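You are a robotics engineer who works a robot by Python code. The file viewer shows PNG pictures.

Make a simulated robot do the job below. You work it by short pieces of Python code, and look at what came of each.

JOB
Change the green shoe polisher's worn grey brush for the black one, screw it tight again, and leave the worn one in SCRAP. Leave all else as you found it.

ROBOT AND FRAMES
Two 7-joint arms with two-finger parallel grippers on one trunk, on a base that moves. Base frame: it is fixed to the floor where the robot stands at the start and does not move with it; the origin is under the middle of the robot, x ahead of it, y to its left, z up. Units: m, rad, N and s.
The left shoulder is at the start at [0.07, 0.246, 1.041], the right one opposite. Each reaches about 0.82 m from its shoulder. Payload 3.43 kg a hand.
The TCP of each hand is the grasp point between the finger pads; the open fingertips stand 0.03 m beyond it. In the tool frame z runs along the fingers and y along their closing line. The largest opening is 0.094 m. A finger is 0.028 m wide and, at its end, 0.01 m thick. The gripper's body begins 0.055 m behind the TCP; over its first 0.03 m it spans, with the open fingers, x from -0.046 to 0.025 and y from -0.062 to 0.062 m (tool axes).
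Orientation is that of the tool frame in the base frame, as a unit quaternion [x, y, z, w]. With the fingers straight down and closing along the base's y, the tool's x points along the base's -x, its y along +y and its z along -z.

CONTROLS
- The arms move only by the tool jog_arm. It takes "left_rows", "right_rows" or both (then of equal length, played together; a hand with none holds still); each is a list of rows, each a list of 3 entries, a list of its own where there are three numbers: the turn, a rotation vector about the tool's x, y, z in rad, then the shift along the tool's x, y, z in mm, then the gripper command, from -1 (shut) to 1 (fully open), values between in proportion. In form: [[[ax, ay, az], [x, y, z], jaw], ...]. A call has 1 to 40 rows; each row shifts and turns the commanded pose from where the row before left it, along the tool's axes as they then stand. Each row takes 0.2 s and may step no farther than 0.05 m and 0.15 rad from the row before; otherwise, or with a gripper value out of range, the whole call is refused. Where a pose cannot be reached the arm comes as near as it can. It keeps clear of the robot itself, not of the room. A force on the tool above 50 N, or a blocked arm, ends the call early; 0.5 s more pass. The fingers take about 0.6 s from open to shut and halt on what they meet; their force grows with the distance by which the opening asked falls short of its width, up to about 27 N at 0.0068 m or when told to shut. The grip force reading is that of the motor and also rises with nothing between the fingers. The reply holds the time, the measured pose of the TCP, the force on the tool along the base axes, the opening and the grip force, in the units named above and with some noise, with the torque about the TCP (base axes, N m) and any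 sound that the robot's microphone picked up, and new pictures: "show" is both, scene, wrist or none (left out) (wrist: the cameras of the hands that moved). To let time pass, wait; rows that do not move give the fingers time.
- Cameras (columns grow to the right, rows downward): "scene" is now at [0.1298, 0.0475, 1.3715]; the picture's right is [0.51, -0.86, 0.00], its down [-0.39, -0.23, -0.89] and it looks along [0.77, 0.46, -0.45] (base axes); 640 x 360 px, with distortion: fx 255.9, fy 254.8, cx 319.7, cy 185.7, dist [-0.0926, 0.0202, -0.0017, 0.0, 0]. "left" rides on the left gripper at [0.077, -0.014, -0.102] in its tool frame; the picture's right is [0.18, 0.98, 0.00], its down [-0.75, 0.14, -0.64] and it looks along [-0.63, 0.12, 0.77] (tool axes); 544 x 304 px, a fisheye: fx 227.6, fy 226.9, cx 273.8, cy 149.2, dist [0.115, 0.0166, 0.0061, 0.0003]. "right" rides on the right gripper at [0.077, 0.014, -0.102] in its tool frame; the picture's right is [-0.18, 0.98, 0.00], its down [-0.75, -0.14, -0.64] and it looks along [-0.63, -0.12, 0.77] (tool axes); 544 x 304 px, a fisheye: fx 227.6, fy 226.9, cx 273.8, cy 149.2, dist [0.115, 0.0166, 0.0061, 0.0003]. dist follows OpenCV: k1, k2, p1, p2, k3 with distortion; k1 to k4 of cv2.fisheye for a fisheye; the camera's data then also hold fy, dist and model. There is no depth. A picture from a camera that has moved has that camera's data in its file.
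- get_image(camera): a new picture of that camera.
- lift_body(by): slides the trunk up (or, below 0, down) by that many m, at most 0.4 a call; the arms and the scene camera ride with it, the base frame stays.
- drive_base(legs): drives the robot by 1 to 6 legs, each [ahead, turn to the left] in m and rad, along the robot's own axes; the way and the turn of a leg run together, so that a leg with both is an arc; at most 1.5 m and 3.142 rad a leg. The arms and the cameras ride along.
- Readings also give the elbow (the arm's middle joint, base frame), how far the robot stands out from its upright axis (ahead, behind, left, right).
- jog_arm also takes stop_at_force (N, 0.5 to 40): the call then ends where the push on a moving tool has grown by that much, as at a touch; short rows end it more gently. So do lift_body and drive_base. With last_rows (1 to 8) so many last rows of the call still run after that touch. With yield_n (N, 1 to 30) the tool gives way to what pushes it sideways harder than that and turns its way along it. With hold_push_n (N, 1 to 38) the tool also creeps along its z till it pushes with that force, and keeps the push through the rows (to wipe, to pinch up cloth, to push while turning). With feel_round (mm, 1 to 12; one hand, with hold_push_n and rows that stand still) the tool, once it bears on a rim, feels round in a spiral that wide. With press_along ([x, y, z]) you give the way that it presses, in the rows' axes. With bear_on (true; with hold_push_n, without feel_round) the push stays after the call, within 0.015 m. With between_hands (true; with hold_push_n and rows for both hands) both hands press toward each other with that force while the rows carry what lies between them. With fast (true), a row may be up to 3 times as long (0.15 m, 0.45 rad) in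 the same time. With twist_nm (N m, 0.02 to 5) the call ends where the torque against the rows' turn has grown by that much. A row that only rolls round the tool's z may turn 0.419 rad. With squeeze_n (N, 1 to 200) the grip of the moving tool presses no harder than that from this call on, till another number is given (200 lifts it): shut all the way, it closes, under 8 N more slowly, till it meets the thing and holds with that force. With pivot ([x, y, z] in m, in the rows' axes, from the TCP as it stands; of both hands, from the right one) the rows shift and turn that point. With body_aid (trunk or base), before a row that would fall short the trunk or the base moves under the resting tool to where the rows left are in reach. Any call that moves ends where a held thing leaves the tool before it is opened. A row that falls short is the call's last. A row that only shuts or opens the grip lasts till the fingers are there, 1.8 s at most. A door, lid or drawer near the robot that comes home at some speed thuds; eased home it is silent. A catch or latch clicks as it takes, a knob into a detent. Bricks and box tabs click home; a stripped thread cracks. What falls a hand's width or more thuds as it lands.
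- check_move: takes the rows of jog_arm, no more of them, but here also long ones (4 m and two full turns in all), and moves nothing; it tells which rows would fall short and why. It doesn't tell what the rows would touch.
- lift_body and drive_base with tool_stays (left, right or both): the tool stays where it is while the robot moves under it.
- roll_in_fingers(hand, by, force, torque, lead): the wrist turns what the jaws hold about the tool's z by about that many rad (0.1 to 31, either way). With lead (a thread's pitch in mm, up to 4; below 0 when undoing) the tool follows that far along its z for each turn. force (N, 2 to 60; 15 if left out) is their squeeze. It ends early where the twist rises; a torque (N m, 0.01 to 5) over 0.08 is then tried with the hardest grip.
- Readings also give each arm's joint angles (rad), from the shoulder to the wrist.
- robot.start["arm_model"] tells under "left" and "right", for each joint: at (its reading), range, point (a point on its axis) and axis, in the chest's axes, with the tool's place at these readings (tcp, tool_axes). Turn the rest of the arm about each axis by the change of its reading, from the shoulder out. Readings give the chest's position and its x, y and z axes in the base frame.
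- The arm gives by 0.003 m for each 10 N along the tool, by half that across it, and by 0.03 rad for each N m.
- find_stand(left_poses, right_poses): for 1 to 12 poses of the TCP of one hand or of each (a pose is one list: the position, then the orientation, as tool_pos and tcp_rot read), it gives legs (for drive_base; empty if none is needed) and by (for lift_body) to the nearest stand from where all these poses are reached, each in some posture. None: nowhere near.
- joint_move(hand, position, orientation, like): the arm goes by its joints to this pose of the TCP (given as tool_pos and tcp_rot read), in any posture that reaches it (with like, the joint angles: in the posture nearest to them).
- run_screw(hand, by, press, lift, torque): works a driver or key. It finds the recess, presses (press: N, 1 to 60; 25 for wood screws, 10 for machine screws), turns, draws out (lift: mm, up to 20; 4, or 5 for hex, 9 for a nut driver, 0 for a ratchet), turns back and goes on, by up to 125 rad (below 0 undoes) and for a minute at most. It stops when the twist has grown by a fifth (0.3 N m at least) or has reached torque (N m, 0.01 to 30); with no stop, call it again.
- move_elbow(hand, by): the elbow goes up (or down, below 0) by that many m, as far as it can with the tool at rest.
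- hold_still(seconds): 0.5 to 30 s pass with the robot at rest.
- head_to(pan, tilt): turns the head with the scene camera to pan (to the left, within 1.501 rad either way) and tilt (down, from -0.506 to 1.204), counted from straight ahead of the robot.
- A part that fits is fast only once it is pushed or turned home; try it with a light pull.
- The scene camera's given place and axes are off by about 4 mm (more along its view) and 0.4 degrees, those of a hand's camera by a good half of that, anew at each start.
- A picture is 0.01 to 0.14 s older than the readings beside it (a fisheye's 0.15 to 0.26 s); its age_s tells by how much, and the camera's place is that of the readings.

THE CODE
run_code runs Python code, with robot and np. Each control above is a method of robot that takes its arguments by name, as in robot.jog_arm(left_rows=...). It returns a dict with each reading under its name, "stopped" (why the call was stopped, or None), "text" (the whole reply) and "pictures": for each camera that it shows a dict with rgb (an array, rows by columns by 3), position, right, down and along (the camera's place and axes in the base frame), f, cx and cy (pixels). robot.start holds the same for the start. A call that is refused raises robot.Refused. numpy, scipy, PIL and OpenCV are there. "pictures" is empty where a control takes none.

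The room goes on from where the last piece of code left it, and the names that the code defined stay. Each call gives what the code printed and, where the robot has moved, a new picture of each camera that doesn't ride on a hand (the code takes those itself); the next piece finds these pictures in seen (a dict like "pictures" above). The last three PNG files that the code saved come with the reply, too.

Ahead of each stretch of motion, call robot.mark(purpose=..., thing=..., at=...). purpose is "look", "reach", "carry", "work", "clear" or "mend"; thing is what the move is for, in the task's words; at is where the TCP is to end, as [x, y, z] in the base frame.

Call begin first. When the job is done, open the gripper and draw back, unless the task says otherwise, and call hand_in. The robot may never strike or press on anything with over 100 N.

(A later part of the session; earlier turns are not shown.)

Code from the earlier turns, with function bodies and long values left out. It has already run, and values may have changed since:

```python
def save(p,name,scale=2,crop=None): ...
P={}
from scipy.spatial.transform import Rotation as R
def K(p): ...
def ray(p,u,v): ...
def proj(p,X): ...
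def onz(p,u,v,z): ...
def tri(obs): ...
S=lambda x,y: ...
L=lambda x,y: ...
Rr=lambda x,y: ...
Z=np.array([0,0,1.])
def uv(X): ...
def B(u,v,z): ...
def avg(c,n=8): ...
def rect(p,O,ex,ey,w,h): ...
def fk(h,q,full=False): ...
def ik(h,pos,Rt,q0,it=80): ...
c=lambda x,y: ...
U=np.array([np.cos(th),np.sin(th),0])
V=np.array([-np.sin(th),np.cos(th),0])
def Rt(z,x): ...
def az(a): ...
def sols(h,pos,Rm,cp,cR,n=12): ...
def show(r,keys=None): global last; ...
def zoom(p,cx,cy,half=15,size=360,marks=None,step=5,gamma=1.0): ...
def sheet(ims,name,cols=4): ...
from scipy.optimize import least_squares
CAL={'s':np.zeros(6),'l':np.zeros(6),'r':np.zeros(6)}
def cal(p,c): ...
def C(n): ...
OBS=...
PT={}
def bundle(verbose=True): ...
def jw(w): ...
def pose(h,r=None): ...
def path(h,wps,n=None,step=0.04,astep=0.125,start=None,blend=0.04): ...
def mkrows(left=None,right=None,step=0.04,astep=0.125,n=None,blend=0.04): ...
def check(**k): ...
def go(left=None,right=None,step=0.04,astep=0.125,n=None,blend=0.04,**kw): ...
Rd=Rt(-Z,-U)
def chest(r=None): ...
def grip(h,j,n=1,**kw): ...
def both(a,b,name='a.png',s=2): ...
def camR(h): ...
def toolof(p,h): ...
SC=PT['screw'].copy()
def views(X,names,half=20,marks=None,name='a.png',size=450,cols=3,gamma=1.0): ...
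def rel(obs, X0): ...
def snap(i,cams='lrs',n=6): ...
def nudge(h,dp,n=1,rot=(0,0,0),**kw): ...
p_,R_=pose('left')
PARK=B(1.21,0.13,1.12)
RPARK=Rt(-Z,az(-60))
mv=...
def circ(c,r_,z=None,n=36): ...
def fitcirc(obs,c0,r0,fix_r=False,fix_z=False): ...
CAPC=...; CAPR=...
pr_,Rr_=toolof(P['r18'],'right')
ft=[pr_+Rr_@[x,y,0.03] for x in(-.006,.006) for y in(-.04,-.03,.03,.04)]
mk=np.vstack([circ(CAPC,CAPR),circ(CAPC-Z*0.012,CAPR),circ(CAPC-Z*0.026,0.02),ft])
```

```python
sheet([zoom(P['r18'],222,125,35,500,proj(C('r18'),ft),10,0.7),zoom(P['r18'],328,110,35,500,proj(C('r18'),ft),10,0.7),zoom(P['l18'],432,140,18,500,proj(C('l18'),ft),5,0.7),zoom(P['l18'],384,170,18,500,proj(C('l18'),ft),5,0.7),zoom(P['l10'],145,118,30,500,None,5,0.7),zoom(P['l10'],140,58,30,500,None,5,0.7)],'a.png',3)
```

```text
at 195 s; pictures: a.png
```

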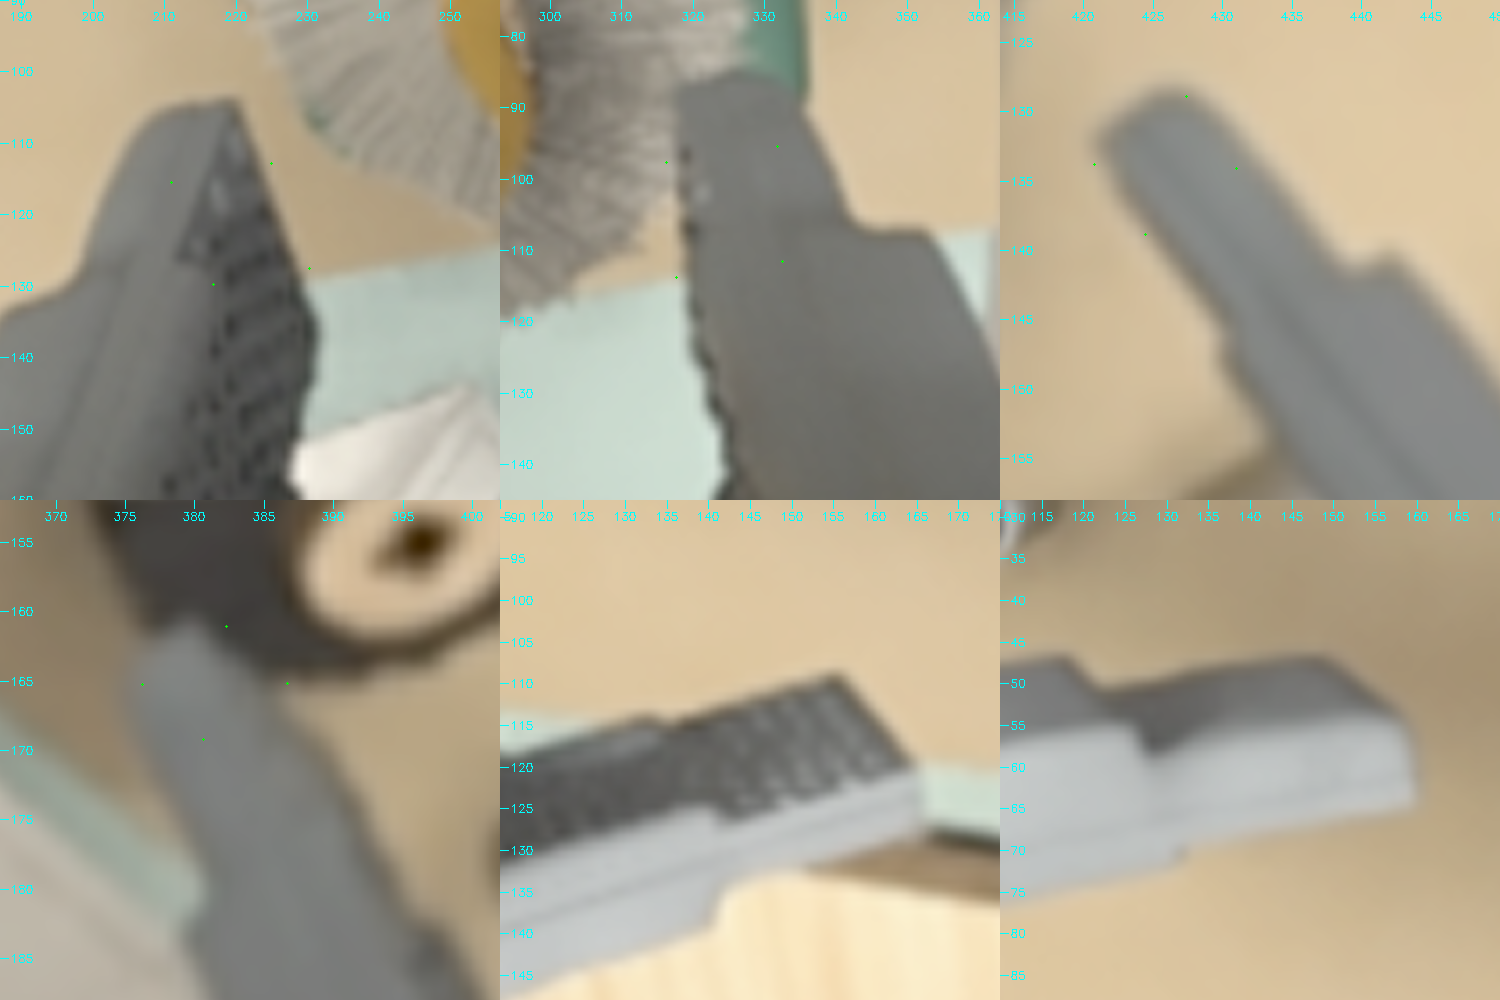

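```python
FT=[('r18','r18',1,-1,.0598,220.3,103.8),('r18','r18',-1,-1,.0598,231.5,135.5),('r18','r18',1,1,.0598,317.7,87.5),
('l18','r18',1,-1,.0598,420.7,131.7),('l18','r18',1,1,.0598,379.8,160.2),
('l10','r10',1,-1,.0598,155.8,108.6),('l10','r10',-1,-1,.0598,165.2,120.3),('l10','r10',-1,1,.0598,160,64.8)]
OBS['screw']+=[('l10',277.3,47.0),('r10',303.2,59.8)]
VW={}
def shifted(p,h,w):
    # small pose error of the whole hand, about its wrist
    tp,tR=toolof(p,h);c_=tp-tR[:,2]*0.19;Rm=R.from_rotvec(w[3:]).as_matrix();q=dict(p)
    q['position']=c_+Rm@(p['position']-c_)+w[:3]
    for k in('right','down','along'):q[k]=Rm@p[k]
    return q
HN={'l':'left','r':'right'}
def PV(n,vw=None):
    vw=VW if vw is None else vw
    return shifted(P[n],HN[n[0]],vw[n]) if n in vw else P[n]
def C(n): return cal(PV(n),n[0])
def T(n): return toolof(PV(n),HN[n[0]])
def bundle(verbose=True):
    names=list(OBS);X0=[tri([(P[n],a,b) for n,a,b in OBS[k]])[0] for k in names]
    vs=sorted({o[0] for k in names for o in OBS[k] if o[0][0]!='s'}|{f_[i] for f_ in FT for i in(0,1)})
    sg={'s':np.r_[.003,.003,.005,[.006]*3],'l':np.r_[.002,.002,.003,[.0035]*3],'r':np.r_[.002,.002,.003,[.0035]*3]}
    o1=18+3*len(names);o2=o1+6*len(vs)
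    def f(x):
        cs={c:x[6*i:6*i+6] for i,c in enumerate('slr')};res=[cs[c]/sg[c] for c in 'slr']
        vw={n:x[o1+6*i:o1+6*i+6] for i,n in enumerate(vs)};res+=[w/np.r_[[.0005]*3,[.002]*3] for w in vw.values()]
        cam={n:cal(PV(n,vw),cs[n[0]]) for n in set(vs)|{o[0] for k in names for o in OBS[k]}}
        for j,k in enumerate(names):
            for n,a,b in OBS[k]: res.append((proj(cam[n],x[18+3*j:21+3*j])[0]-[a,b])/0.3)
        g=x[o2:];res.append(g/0.0007)
        for n,m,sx,sy,w,a,b in FT:
            tp,tR=toolof(PV(m,vw),HN[m[0]]);res.append((proj(cam[n],tp+tR@[sx*(0.014+g[0]),sy*(w/2+g[1]),0.03+g[2]])[0]-[a,b])/0.6)
        return np.concatenate(res)
    s=least_squares(f,np.r_[np.zeros(18),np.ravel(X0),np.zeros(6*len(vs)+3)],x_scale=0.001)
    sd=np.sqrt(np.diag(np.linalg.inv(s.jac.T@s.jac)))
    for i,c in enumerate('slr'):
        CAL[c]=s.x[6*i:6*i+6]
        if verbose: print(c,(CAL[c]*1000).round(1),(sd[6*i:6*i+6]*1000).round(1))
    for i,n in enumerate(vs): VW[n]=s.x[o1+6*i:o1+6*i+6]
    for j,k in enumerate(names):
        PT[k]=s.x[18+3*j:21+3*j]
        if verbose: print(k,uv(PT[k]),(sd[18+3*j:21+3*j]*1000).round(1))
    print('chi2',2*s.cost,'finger',s.x[o2:]*1000,'ft res',(s.fun[-2*len(FT):]*.6).round(1))
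    if verbose:
        for n in vs: print(n,(VW[n]*1000).round(1))
bundle()
capobs={'r18':[(249.2,91),(297.8,90),(273,112.8),(273,69.2),(290,75.5),(255.5,76),(256,106),(290,106)],'l18':[(380.5,138),(388,146),(405.5,133),(397,125),(386,129),(383,143.5)],'r17':[(287.7,59),(317.6,53.5),(298,64),(303,48.7),(311,61.2)]}
CAPC,CAPR=fitcirc(capobs,PT['head']-Z*.009,0.018)
print('tool',uv(T('r18')[0]),uv(pose('right')[0]))
```

```text
s [-0.9 -0.7 -6.4 -7.   5.  -0.1] [2.3 2.3 2.6 3.1 3.1 3.4]
l [ 4.4  1.8 -4.3 -0.6 -1.8 -0.3] [1.  0.8 0.9 2.2 2.  1.8]
r [ 1.2 -1.4  0.4 -4.6  1.1  4. ] [0.4 0.5 1.  2.3 2.1 2.3]
screw [1.0203 0.0938 0.9883] [0.5 0.5 0.8]
black [0.8094 0.1352 0.8401] [0.6 0.7 0.9]
block [ 0.5356 -0.1453  0.8139] [2.  2.8 3.2]
tip [ 0.6293 -0.0152  0.8006] [1.5 1.8 2.6]
hole [ 0.8177 -0.015   0.8258] [0.7 0.6 1.1]
head [1.0163 0.0939 0.9976] [0.6 0.5 0.7]
chi2 291.77001470802117 finger [-1.2793  1.9472  1.7538] ft res [ 0.5  0.4  0.5 -1.2 -0.4 -0.2  2.   2.6  3.7  1.8  0.8  0.5  0.2 -0.4
  0.2 -1.8]
l10 [-0.8 -0.1 -0.6 -2.1  3.4 -1.3]
l18 [-1.  -0.5  1.2 -3.1  3.4 -0.8]
l4 [ 0.2  0.  -0.1  0.2 -0.5  0.2]
l7 [ 0.1  0.2 -0.   1.  -0.6 -0.3]
l9 [-0.6  0.  -0.1  0.1  2.5  0.1]
r10 [-0.4 -0.6  0.8  1.  -0.3  0.1]
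r17 [ 0.4  0.3  1.1  3.6 -5.4  0.2]
r18 [ 1.3  0.5 -3.1  1.6 -4.8 -0.2]
r4 [0.  0.2 0.3 1.  2.2 0.5]
r5 [ 0.6  0.2  0.7  2.2 -2.5 -1. ]
r6 [ 0.  -0.2 -0.3 -1.2 -0.1 -0.1]
r7 [ 0.1 -0.2  0.1 -0.5 -0.7 -0.9]
circle [1.0163 0.0936 0.9884] r 0.0183 rms mm 0.81
tool [1.0204 0.0922 1.0428] [1.0171 0.0934 1.0471]
at 195 s; pictures: none, as the robot has not moved
```

```python
FT[3]=('l18','r18',-1,-1,.0598,420.7,131.7);FT[4]=('l18','r18',-1,1,.0598,379.8,160.2)
bundle()
CAPC,CAPR=fitcirc(capobs,PT['head']-Z*.009,0.018)
print('tool',uv(T('r18')[0]),uv(pose('right')[0]))
```

```text
s [-0.1  0.2 -3.2 -7.7  4.6  2.1] [2.3 2.3 2.6 3.1 3.1 3.4]
l [ 0.4 -0.6 -4.5 -3.1  2.9  1.5] [1.  0.8 0.9 2.2 2.  1.8]
r [ 1.3 -0.   2.8  1.6  2.2 -0.4] [0.4 0.5 1.  2.3 2.1 2.3]
screw [1.0189 0.0941 0.9882] [0.5 0.5 0.8]
black [0.8101 0.1351 0.8378] [0.6 0.7 0.9]
block [ 0.5352 -0.1462  0.8099] [2.  2.8 3.2]
tip [ 0.6291 -0.0158  0.7973] [1.5 1.8 2.6]
hole [ 0.8181 -0.0149  0.8247] [0.7 0.6 1.1]
head [1.0185 0.0936 0.9927] [0.6 0.5 0.7]
chi2 49.96930078711028 finger [-0.9386  1.099  -0.9419] ft res [-0.2  0.1  0.3  0.3 -0.6 -0.2 -0.7 -0.2  0.1 -0.1  0.2  0.2  0.  -0.2
  0.  -0.6]
l10 [-0.3 -0.3 -0.1 -2.3  1.5 -0.6]
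l18 [ 0.2 -0.1 -0.2 -0.6 -0.2  0.9]
l4 [ 0.  -0.1  0.  -0.2 -0.1 -0.1]
l7 [ 0.5  0.2 -0.1  1.3 -3.  -0.3]
l9 [-0.1  0.1 -0.   0.4  0.2 -0.1]
r10 [-0.2  0.1  0.2  1.1  0.8  1.3]
r17 [ 0.   0.1  0.1  0.5 -0.5  0.2]
r18 [-0.3 -0.1  0.2 -0.3  1.  -0.1]
r4 [-0.1  0.1  0.1  0.6  1.   0.1]
r5 [ 0.5  0.2  0.5  1.6 -2.2 -0.9]
r6 [-0.2 -0.2 -0.6 -2.1  0.4  0.5]
r7 [-0.1 -0.  -0.1 -0.4  0.7  0.1]
circle [1.0187 0.0935 0.9836] r 0.0188 rms mm 0.35
tool [1.0176 0.0924 1.0462] [1.0171 0.0934 1.0471]
at 195 s; pictures: none, as the robot has not moved
```

```python
def tonow(h):
    return toolof(robot.get_image(camera=h)['pictures'][h],h)
tgt=CAPC.copy();tgt[2]=1.0037
dp=tgt-T('r18')[0]
r=go(right=[(pose('right')[0]+dp,pose('right')[1],jw(.05))],step=0.012)
print(uv(tonow('right')[0]-tgt)*1000)
r=grip('right',-1,2)
snap(19,'lr')
print(uv(T('r19')[0]))
views(CAPC,['l19','r19'],45,size=700,cols=2)
```

```text
t 196.4 stopped: None
left uvz [1.2108 0.1312 1.1196] x [ 0.5   -0.866  0.   ] z [ 0.  0. -1.] w 0.0297 g 24.8 F [-0.3 -0.2 -0.9] T [ 0.02  0.   -0.01] q [2.873, 0.737, 0.321, 2.103, -0.48, -1.367, -1.618] elb [1.37 0.4  1.43]
right uvz [1.0181 0.094  1.0042] x [-1.    -0.002 -0.003] z [ 0.003  0.003 -1.   ] w 0.0502 g 0.0 F [0.5 0.3 0.2] T [ 0.01  0.06 -0.01] q [2.044, -0.054, 0.983, 1.491, -0.62, -1.265, 0.04] elb [0.74 0.21 1.34]
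base [0.9358 0.5434] -88.7 chest z 1.2216
  | right joints allow a turn about the tool's z of: [1.745, -3.491]
right err mm [-0.1 -0.5 -0.4] deg 0.11
[-1.2721  0.2775 -0.6219]
t 197.1 stopped: None
left uvz [1.2109 0.1314 1.1196] x [ 0.5   -0.866  0.   ] z [ 0.  0. -1.] w 0.0297 g 25.0 F [ 0.6 -0.7 -1.1] T [ 0.01 -0.04 -0.01] q [2.873, 0.737, 0.321, 2.103, -0.48, -1.367, -1.618] elb [1.37 0.4  1.43]
right uvz [1.0166 0.0942 1.0034] x [-1.    -0.004 -0.003] z [ 0.003  0.003 -1.   ] w 0.0375 g 27.1 F [-0.1  1.   0.4] T [ 0.02 -0.01  0.02] q [2.044, -0.052, 0.981, 1.494, -0.621, -1.264, 0.038] elb [0.74 0.21 1.34]
base [0.9358 0.5434] -88.7 chest z 1.2216
  | right joints allow a turn about the tool's z of: [1.745, -3.491]
[1.0169 0.0936 1.0033]
at 197 s; pictures: scene, a.png
```

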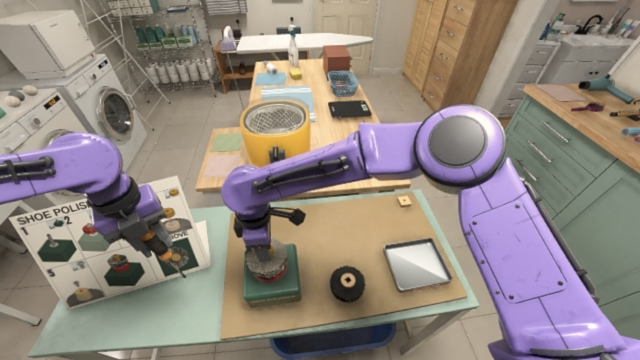

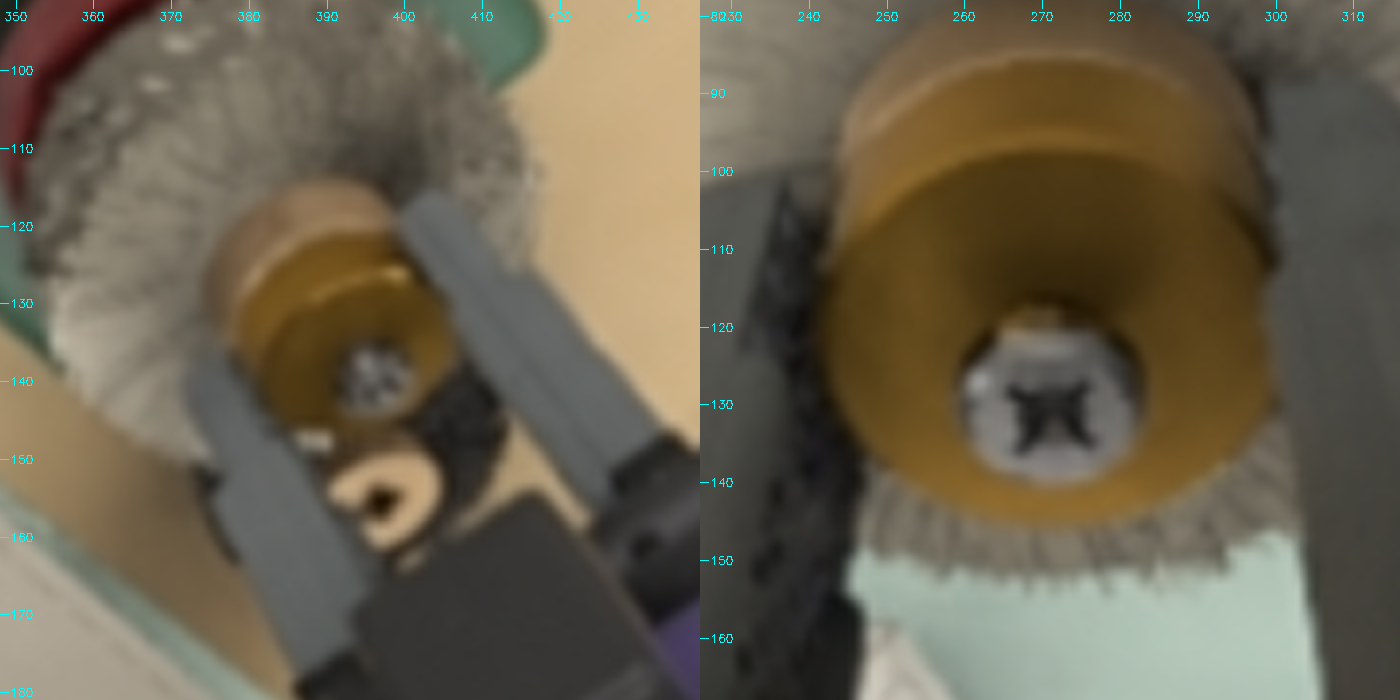

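```python
CAPGRIP=pose('right')
CAPSPOT=B(0.87,-0.01,0.829)
robot.mark(purpose='carry',thing='brass cap with its screw',at=CAPSPOT.tolist())
r=nudge('right',Z*0.04,8,stop_at_force=7)
snap(20,'lrs')
views(CAPC+Z*0.015,['l20','r20','s20'],45,size=540,cols=3)
```

```text
t 199.2 stopped: None
left uvz [1.2108 0.1312 1.1196] x [ 0.5   -0.866  0.   ] z [ 0.  0. -1.] w 0.0297 g 24.6 F [-0.4  0.2  0.1] T [0.   0.01 0.01] q [2.875, 0.735, 0.323, 2.101, -0.476, -1.37, -1.618] elb [1.38 0.4  1.43]
right uvz [1.019  0.0933 1.0429] x [-1.    -0.004 -0.003] z [ 0.003  0.003 -1.   ] w 0.0375 g 27.7 F [-0.6 -0.4 -1.1] T [-0.02  0.01 -0.02] q [2.105, -0.028, 1.031, 1.491, -0.546, -1.354, 0.052] elb [0.73 0.22 1.35]
base [0.9358 0.5434] -88.7 chest z 1.2201
  | right joints allow a turn about the tool's z of: [1.745, -3.84]
at 199 s; pictures: scene, a.png
```

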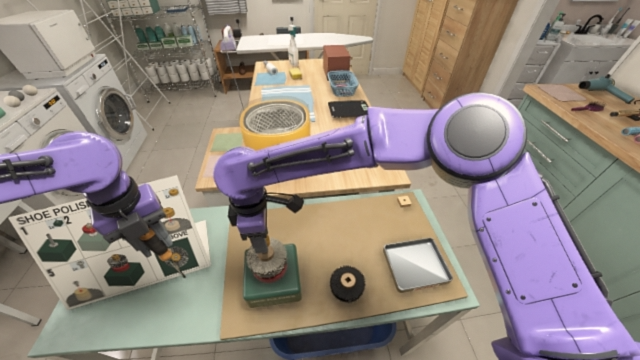

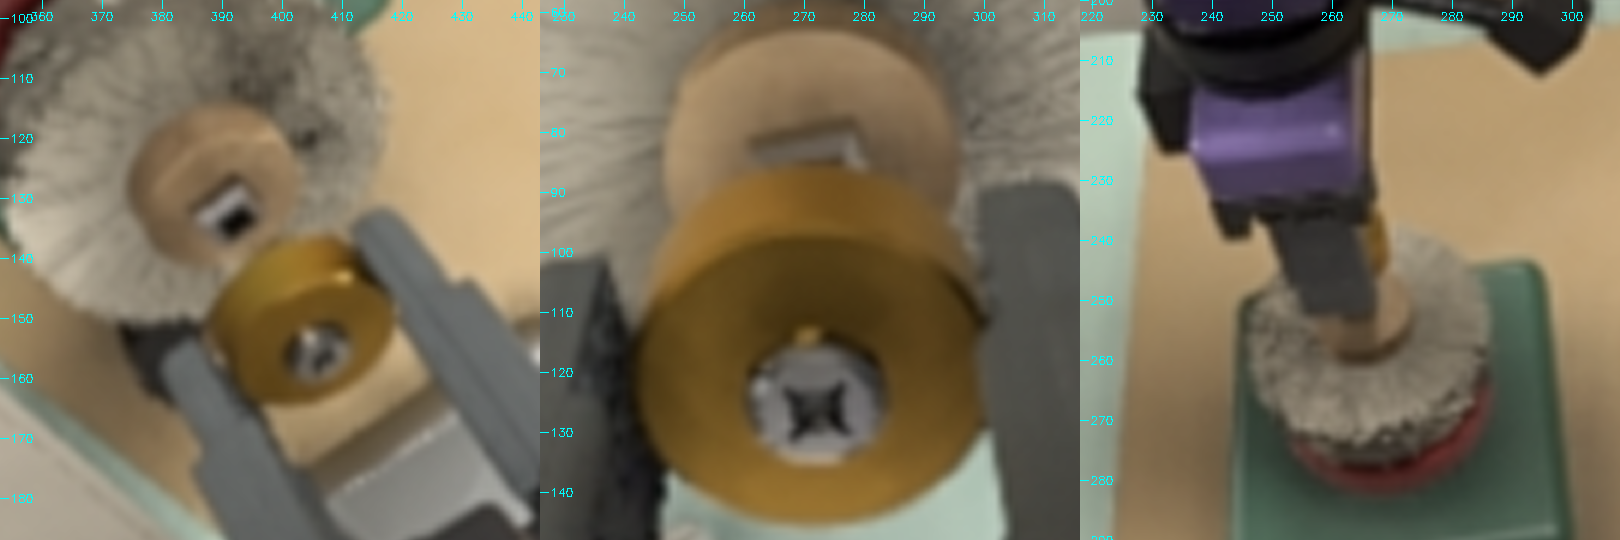

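```python
r=go(right=[(B(0.875,0.0,1.02),Rd),(B(0.87,-0.01,0.848),Rd)],step=0.035,blend=0.1)
snap(21,'lrs')
r=nudge('right',-Z*0.028,14,stop_at_force=2.5)
snap(22,'r')
tp,tR=T('r22');print(uv(tp))
sheet([zoom(P['r21'],271,115,45,500,gamma=.7,step=10),zoom(P['r22'],271,115,45,500,gamma=.7,step=10),zoom(P['l21'],390,130,20,500)],'a.png',3)
save(P['r22'],'b.png',2)
```

```text
t 202.1 stopped: None
left uvz [1.2108 0.1312 1.1196] x [ 0.5   -0.866  0.   ] z [ 0.  0. -1.] w 0.0297 g 24.5 F [ 0.7  0.8 -1.1] T [-0.01 -0.   -0.03] q [2.873, 0.737, 0.321, 2.103, -0.482, -1.365, -1.618] elb [1.37 0.4  1.43]
right uvz [ 0.8703 -0.0097  0.8488] x [-1.    -0.004 -0.   ] z [ 0.  0. -1.] w 0.0375 g 27.4 F [-0.1 -0.6 -0.7] T [-0.01 -0.02  0.  ] q [1.653, 0.183, 0.843, 1.232, -0.902, -1.105, -0.358] elb [0.66 0.18 1.23]
base [0.9358 0.5434] -88.7 chest z 1.2221
  | right joints allow a turn about the tool's z of: [4.014, -2.793]
right err mm [0.3 0.3 0.8] deg 0.23
t 205.4 stopped: stopped in row 14 (right hand): the force on the tool changed by as much as was asked; the commanded pose now lies on the row's line, as far along as the tool got
left uvz [1.2107 0.131  1.1194] x [ 0.5   -0.866 -0.001] z [ 0.001  0.001 -1.   ] w 0.0297 g 24.3 F [-0.1  0.6 -1.2] T [ 0.02  0.   -0.03] q [2.871, 0.737, 0.321, 2.103, -0.48, -1.365, -1.618] elb [1.37 0.4  1.43]
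right uvz [ 0.8667 -0.0102  0.825 ] x [-1.    -0.004 -0.   ] z [ 0.  0. -1.] w 0.0375 g 26.6 F [-0.7  0.9 -0.6] T [-0.02 -0.04  0.  ] q [1.6, 0.159, 0.826, 1.175, -0.913, -1.07, -0.387] elb [0.67 0.18 1.21]
base [0.9358 0.5434] -88.7 chest z 1.222
  | right joints allow a turn about the tool's z of: [4.014, -2.793]
  | stopped in row 14 (right hand): the force on the tool changed by as much as was asked; the commanded pose now lies on the row's line, as far along as the tool got
[ 0.8687 -0.0125  0.8244]
at 205 s; pictures: scene, a.png, b.png
```

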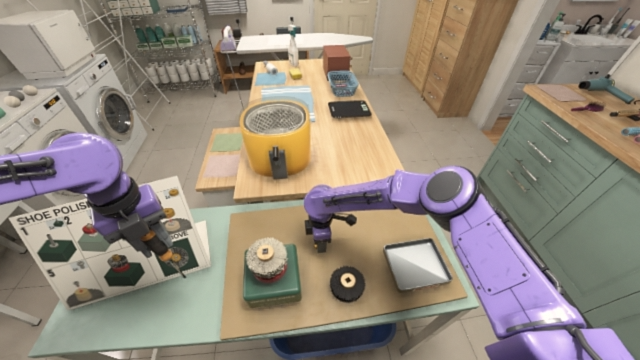

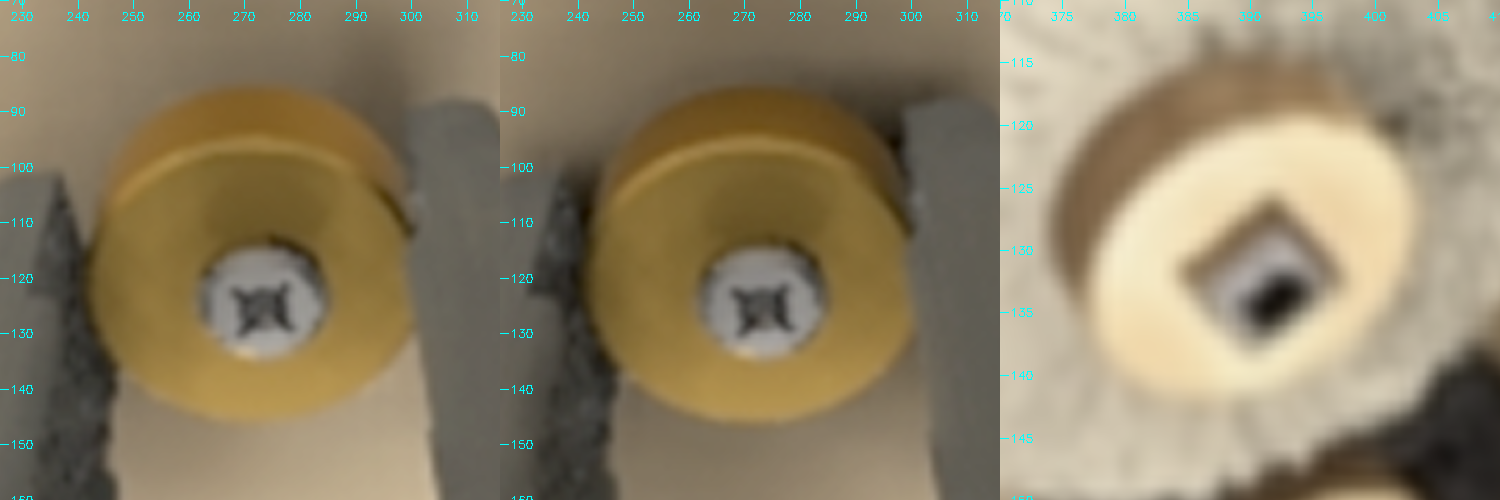

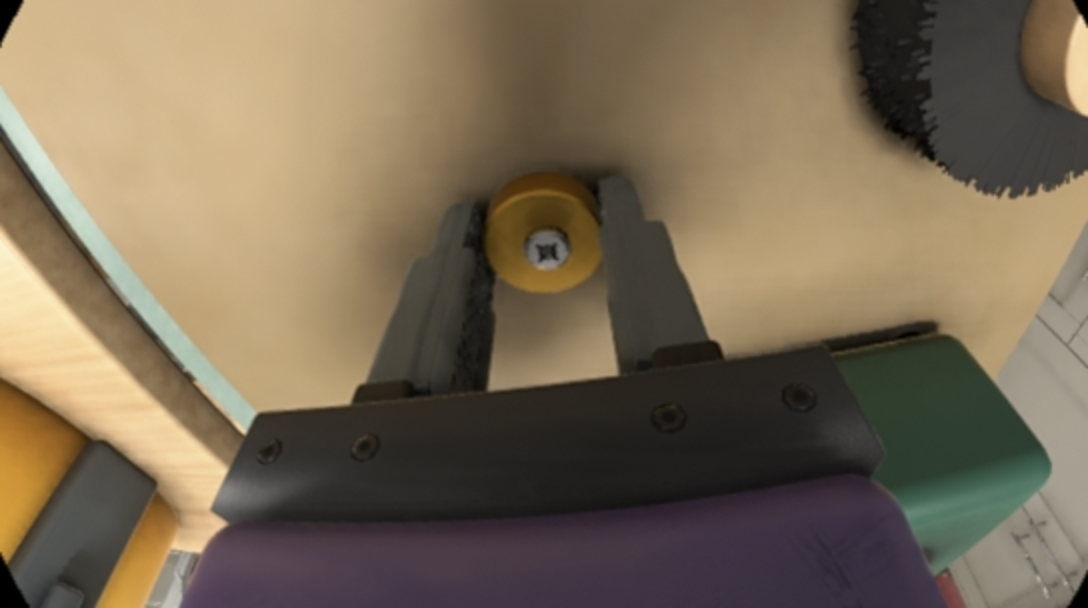

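```python
CAPDOWN=pose('right')
robot.mark(purpose='clear',thing='brass cap with its screw',at=(CAPDOWN[0]+Z*0.05).tolist())
r=grip('right',jw(.056))
snap(23,'r',3)
robot.mark(purpose='reach',thing='worn grey brush',at=B(1.0187,0.0935,0.991).tolist())
r=go(right=[(B(0.872,-0.005,1.04),Rd),(B(1.0,0.082,1.05),Rd),(B(1.0187,0.0935,1.025),Rd,jw(.06))],step=0.04,blend=0.07)
snap(24,'lr')
sheet([zoom(P['r23'],271,115,45,500,gamma=.7,step=10),zoom(P['r24'],271,95,35,500,step=10),zoom(P['l24'],392,133,35,500,step=10)],'a.png',3)
print(uv(T('r24')[0]))
```

```text
t 206.0 stopped: None
left uvz [1.2107 0.1313 1.1197] x [ 0.5   -0.866  0.   ] z [ 0.  0. -1.] w 0.0297 g 24.7 F [-0.5  1.3 -1.8] T [ 0.01 -0.02  0.03] q [2.873, 0.737, 0.321, 2.103, -0.48, -1.365, -1.618] elb [1.37 0.4  1.43]
right uvz [ 0.8681 -0.0104  0.8256] x [-1.    -0.004 -0.   ] z [ 0.  0. -1.] w 0.0554 g 0.1 F [ 0.9 -0.1  1.2] T [-0.04  0.01 -0.01] q [1.602, 0.159, 0.826, 1.178, -0.913, -1.068, -0.386] elb [0.67 0.18 1.21]
base [0.9358 0.5434] -88.7 chest z 1.2221
  | right joints allow a turn about the tool's z of: [4.014, -2.793]
t 209.1 stopped: None
left uvz [1.2108 0.1312 1.1196] x [ 0.5   -0.866  0.   ] z [ 0.  0. -1.] w 0.0297 g 24.8 F [ 0.5 -0.2 -1.2] T [-0.   -0.01  0.01] q [2.873, 0.737, 0.321, 2.103, -0.478, -1.367, -1.618] elb [1.37 0.4  1.43]
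right uvz [1.0198 0.0966 1.0256] x [-1.     0.007  0.003] z [-0.003 -0.005 -1.   ] w 0.0587 g 0.0 F [ 0.  -0.9 -0.3] T [-0.01 -0.    0.01] q [2.089, -0.051, 1.0, 1.499, -0.579, -1.299, 0.061] elb [0.73 0.21 1.35]
base [0.9358 0.5434] -88.7 chest z 1.2215
  | right joints allow a turn about the tool's z of: [1.745, -3.84]
right err mm [1.1 3.1 0.6] deg 0.52
[1.0181 0.0952 1.0248]
at 209 s; pictures: scene, a.png
```

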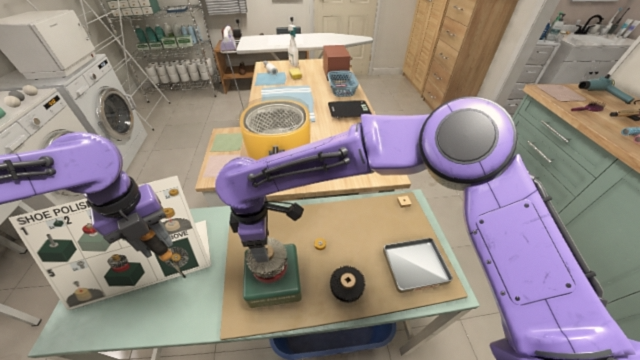

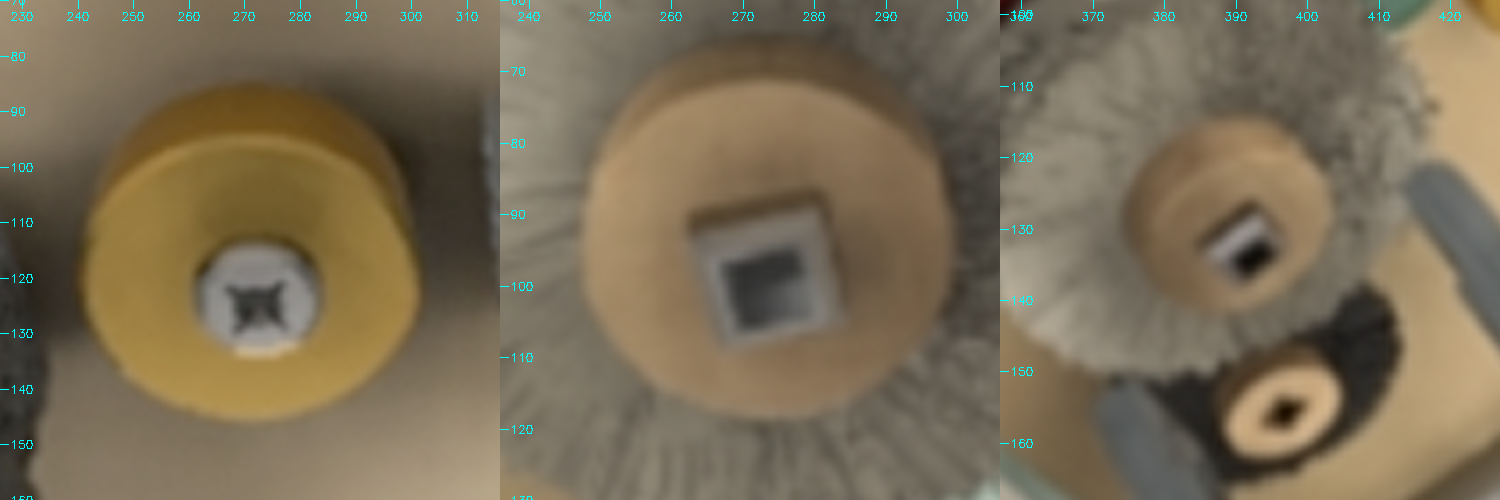

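```python
HUBC,HUBR=fitcirc({'r24':[(247.2,95),(299.7,93),(273,71.2),(274,118.7),(255,78),(292,78),(256,111.5),(292,111)],'l21':[(377.2,135),(386,142),(403.2,127),(395,119),(383,124),(398,137)]},CAPC-Z*.012,0.02)
tgt=HUBC.copy();tgt[2]=0.991
dp=tgt-T('r24')[0];print(uv(dp))
r=go(right=[(pose('right')[0]+dp,pose('right')[1],jw(.052))],step=0.012)
print(uv(tonow('right')[0]-tgt)*1000)
r=grip('right',-1,2)
snap(25,'lr')
print(uv(T('r25')[0]))
views(HUBC,['l25','r25'],45,size=600,cols=2)
```

```text
circle [1.0179 0.0952 0.9715] r 0.0197 rms mm 1.0
[-0.0002  0.0001 -0.0338]
t 210.5 stopped: None
left uvz [1.2107 0.1312 1.1194] x [ 0.5   -0.866 -0.001] z [ 0.001  0.001 -1.   ] w 0.0297 g 24.5 F [-0.1  0.6 -1.2] T [-0.   -0.03 -0.02] q [2.873, 0.737, 0.321, 2.103, -0.478, -1.367, -1.618] elb [1.37 0.4  1.43]
right uvz [1.0217 0.0946 0.9898] x [-1.     0.009  0.005] z [-0.005 -0.005 -1.   ] w 0.0533 g 0.0 F [-0.3 -0.3  0.2] T [ 0.   -0.01 -0.02] q [2.021, -0.072, 0.974, 1.485, -0.651, -1.243, 0.061] elb [0.74 0.21 1.33]
base [0.9358 0.5434] -88.7 chest z 1.2213
  | right joints allow a turn about the tool's z of: [1.745, -3.491]
right err mm [ 2.1 -2.1 -2. ] deg 0.16
[ 2.5025 -0.8414 -0.6088]
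t 211.5 stopped: None
left uvz [1.2106 0.1313 1.1197] x [ 0.5   -0.866  0.   ] z [ 0.  0. -1.] w 0.0297 g 24.6 F [-0.7  0.3 -1. ] T [ 0.01 -0.    0.02] q [2.875, 0.737, 0.321, 2.103, -0.478, -1.368, -1.618] elb [1.37 0.4  1.43]
right uvz [1.022  0.0945 0.9899] x [-1.     0.009  0.005] z [-0.005 -0.003 -1.   ] w 0.0391 g 26.7 F [-0.6 -0.1  0.1] T [0.03 0.04 0.02] q [2.019, -0.072, 0.974, 1.48, -0.649, -1.246, 0.059] elb [0.74 0.21 1.33]
base [0.9358 0.5434] -88.7 chest z 1.2212
  | right joints allow a turn about the tool's z of: [1.745, -3.491]
[1.0207 0.0943 0.9904]
at 212 s; pictures: scene, a.png
```

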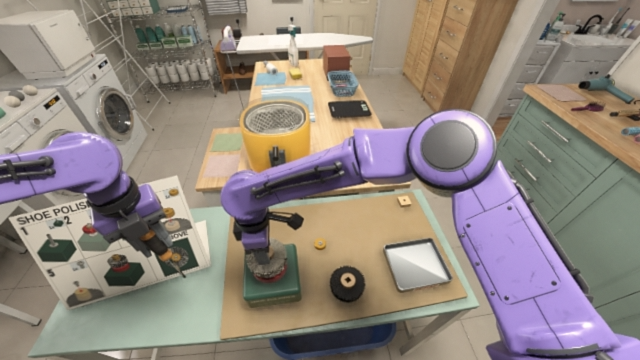

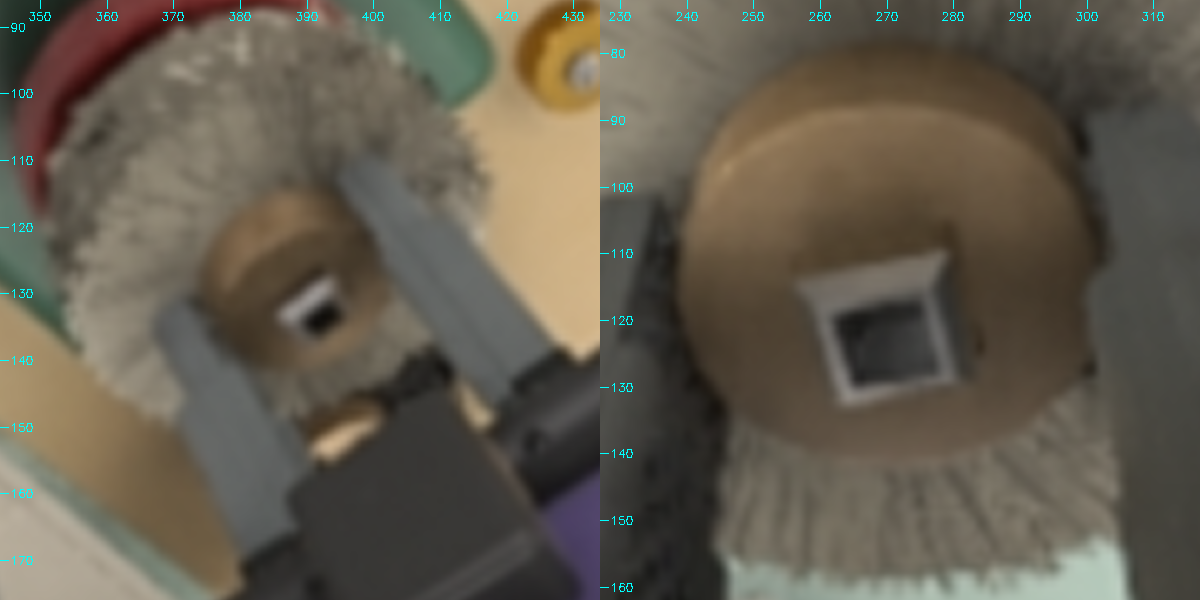

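```python
GREYGRIP=pose('right')
robot.mark(purpose='carry',thing='worn grey brush',at=B(0.59,0.10,0.86).tolist())
r=nudge('right',Z*0.07,14,stop_at_force=10)
snap(26,'lrs')
views(HUBC+Z*0.02,['l26','r26','s26'],70,size=540,cols=3)
```

```text
t 214.8 stopped: None
left uvz [1.2108 0.1312 1.1196] x [ 0.5   -0.866  0.   ] z [ 0.  0. -1.] w 0.0297 g 24.3 F [-0.5 -1.2 -1.2] T [-0.02  0.02  0.02] q [2.875, 0.737, 0.321, 2.103, -0.478, -1.368, -1.618] elb [1.37 0.4  1.43]
right uvz [1.0211 0.0936 1.0595] x [-1.     0.009  0.003] z [-0.003 -0.003 -1.   ] w 0.0391 g 27.1 F [ 1.1  0.3 -0.4] T [0.01 0.   0.01] q [2.147, -0.035, 1.035, 1.485, -0.503, -1.374, 0.061] elb [0.73 0.22 1.37]
base [0.9358 0.5434] -88.7 chest z 1.2212
  | right joints allow a turn about the tool's z of: [1.745, -4.014]
at 215 s; pictures: scene, a.png
```

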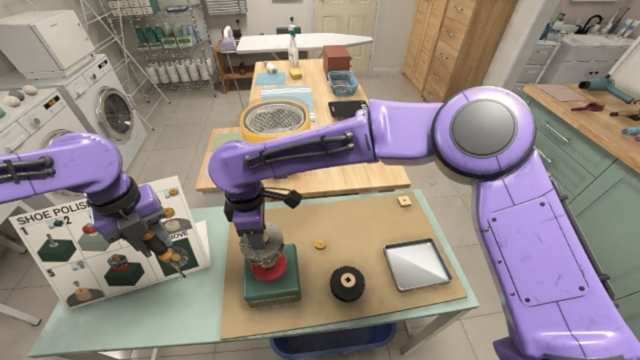

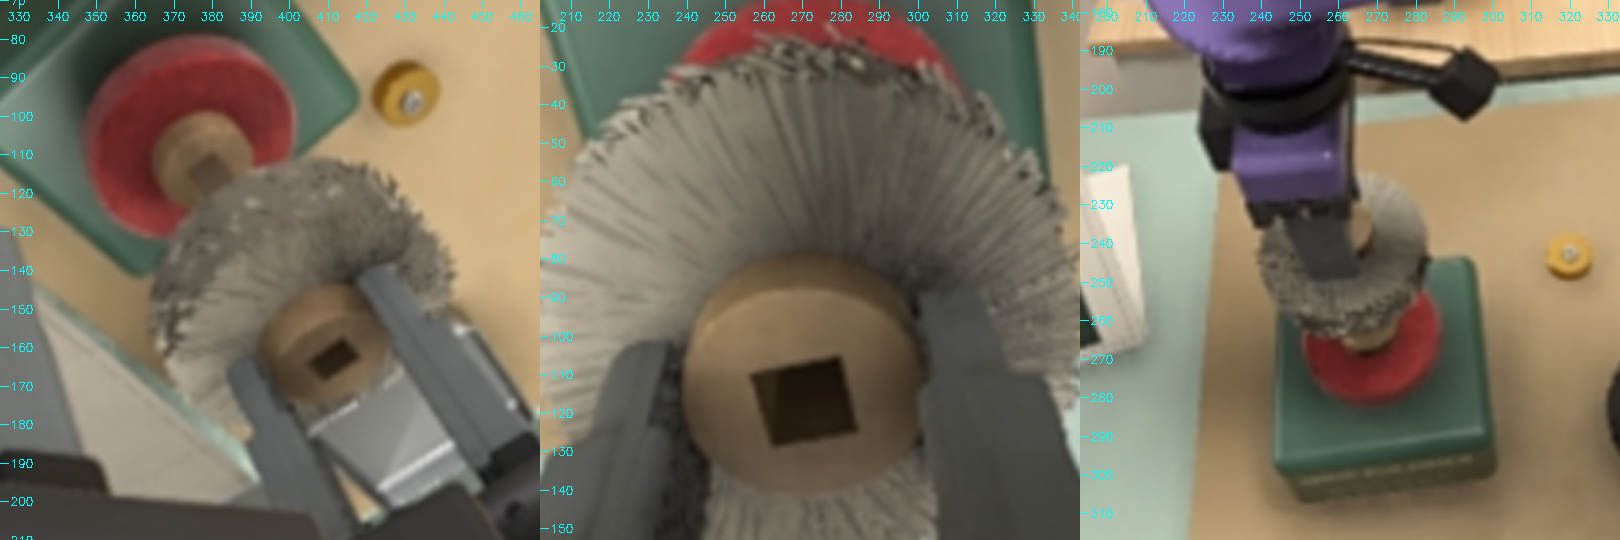

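```python
print([(z,proj(C('l26'),B(1.0187,0.094,z))[0].round(1)) for z in (0.92,0.925,0.93,0.935)])
def square(n,pts,z):
    X=np.array([uv(onz(C(n),a,b,z))[:2] for a,b in pts]);c_=X.mean(0);d_=(X-c_)@[1,1j]
    ang=np.degrees(np.angle(-(d_**4).sum())/4);print(n,'centre',c_,'side',(np.abs(d_).mean()*2**.5).round(4),'yaw',ang.round(1));return B(*c_,z),ang
zg=0.9715+T('r26')[0][2]-T('r25')[0][2]
square('r26',[(256.6,110.2),(279.5,105.5),(284.2,124.2),(262.5,128.8)],zg);print(uv(T('r26')[0]))
square('r25',[(256.5,114),(279.6,109.3),(284,128),(262.7,133)],0.9745)
square('r5',[(428,126.6),(441.3,119.5),(443.7,131.4),(430.9,139)],0.8378)
square('r6',[(473.6,184.4),(490.4,176.3),(490.5,185.4),(473.9,193.6)],0.8378)
TR=[uv(onz(C('s4'),230+a/6-.5,185+b/6-.5,0.818)) for a,b in [(925,362),(1212,315),(1335,570),(1015,640)]];print(TR,np.mean(TR,0))
sheet([zoom(P['r26'],270,117,20,500,gamma=.7),zoom(P['r25'],270,120,20,500,gamma=.7),zoom(P['r5'],436,129,14,500)],'a.png',3)
```

```text
[(0.92, array([377.5, 112.1])), (0.925, array([378.6, 113.7])), (0.93, array([379.7, 115.4])), (0.935, array([380.8, 117.1]))]
r26 centre [1.0183 0.0944] side 0.0139 yaw 2.5
[1.0212 0.0943 1.0609]
r25 centre [1.0187 0.0943] side 0.0138 yaw 2.8
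r5 centre [0.81   0.1354] side 0.0156 yaw 26.9
r6 centre [0.8105 0.1355] side 0.0141 yaw 27.0
[array([0.671 , 0.0325, 0.818 ]), array([0.5058, 0.0277, 0.818 ]), array([0.5057, 0.1756, 0.818 ]), array([0.6727, 0.1832, 0.818 ])] [0.5888 0.1047 0.818 ]
at 215 s; pictures: a.png
```

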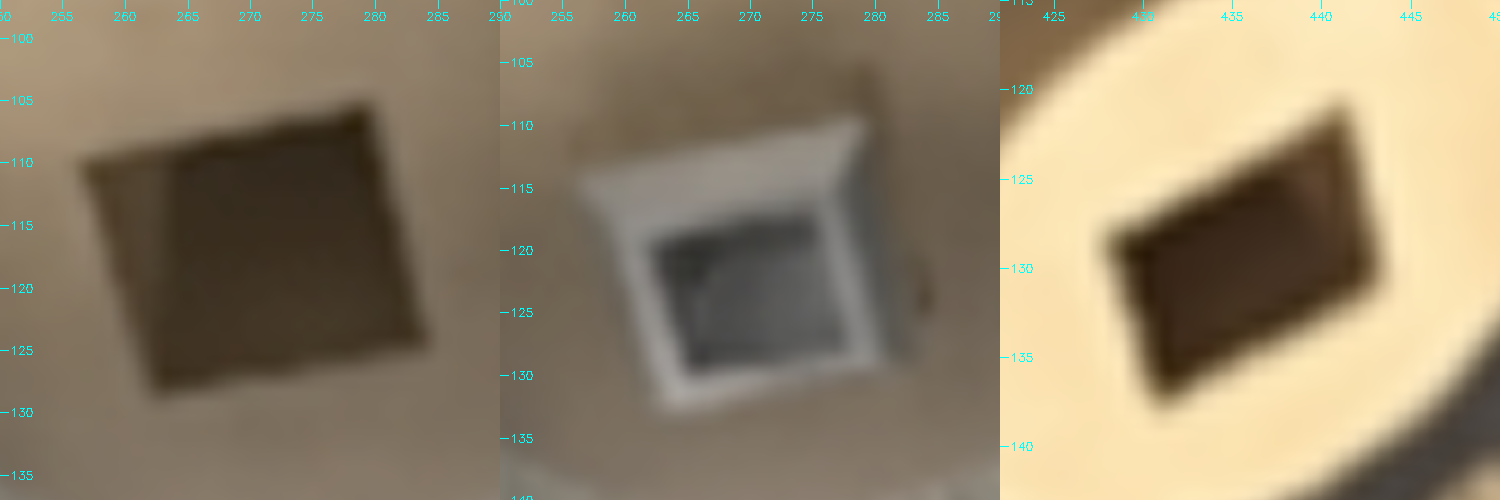

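```python
RT=Rt(-Z,az(195));RB=Rt(-Z,az(204.3))
mv=dict(right=[(B(0.93,0.095,1.067),Rd),(B(0.64,0.10,0.97),RT),(B(0.589,0.105,0.925),RT),(B(0.589,0.105,0.875),RT)])
rc=check(right=mv['right']+[(B(0.589,0.105,0.855),RT),(B(0.6,0.105,0.91),RT),(B(0.81,0.135,0.90),RB),(B(0.81,0.135,0.857),RB)])
if 'every row' in rc['text']:
    r=go(**mv,step=0.04)
    snap(27,'lrs')
    both('l27','r27','b.png')
```

```text
24 rows
every row is in reach
t 218.3 stopped: None
left uvz [1.2105 0.1312 1.1197] x [ 0.5   -0.866 -0.001] z [ 0.001  0.001 -1.   ] w 0.0297 g 24.6 F [-0.3  0.1 -1. ] T [-0.01  0.03  0.03] q [2.871, 0.737, 0.321, 2.105, -0.483, -1.363, -1.618] elb [1.37 0.4  1.43]
right uvz [0.5872 0.1038 0.876 ] x [-0.965 -0.262  0.001] z [-0.002  0.002 -1.   ] w 0.0391 g 26.9 F [ 0.1  0.3 -0.8] T [ 0.01 -0.    0.  ] q [2.002, 1.154, 0.59, 1.902, -1.283, -1.134, -0.84] elb [0.44 0.34 1.26]
base [0.9358 0.5434] -88.7 chest z 1.2225
  | right joints allow a turn about the tool's z of: [5.76, -2.094]
right err mm [-1.8 -1.2  1. ] deg 0.25
at 218 s; pictures: scene, b.png
```

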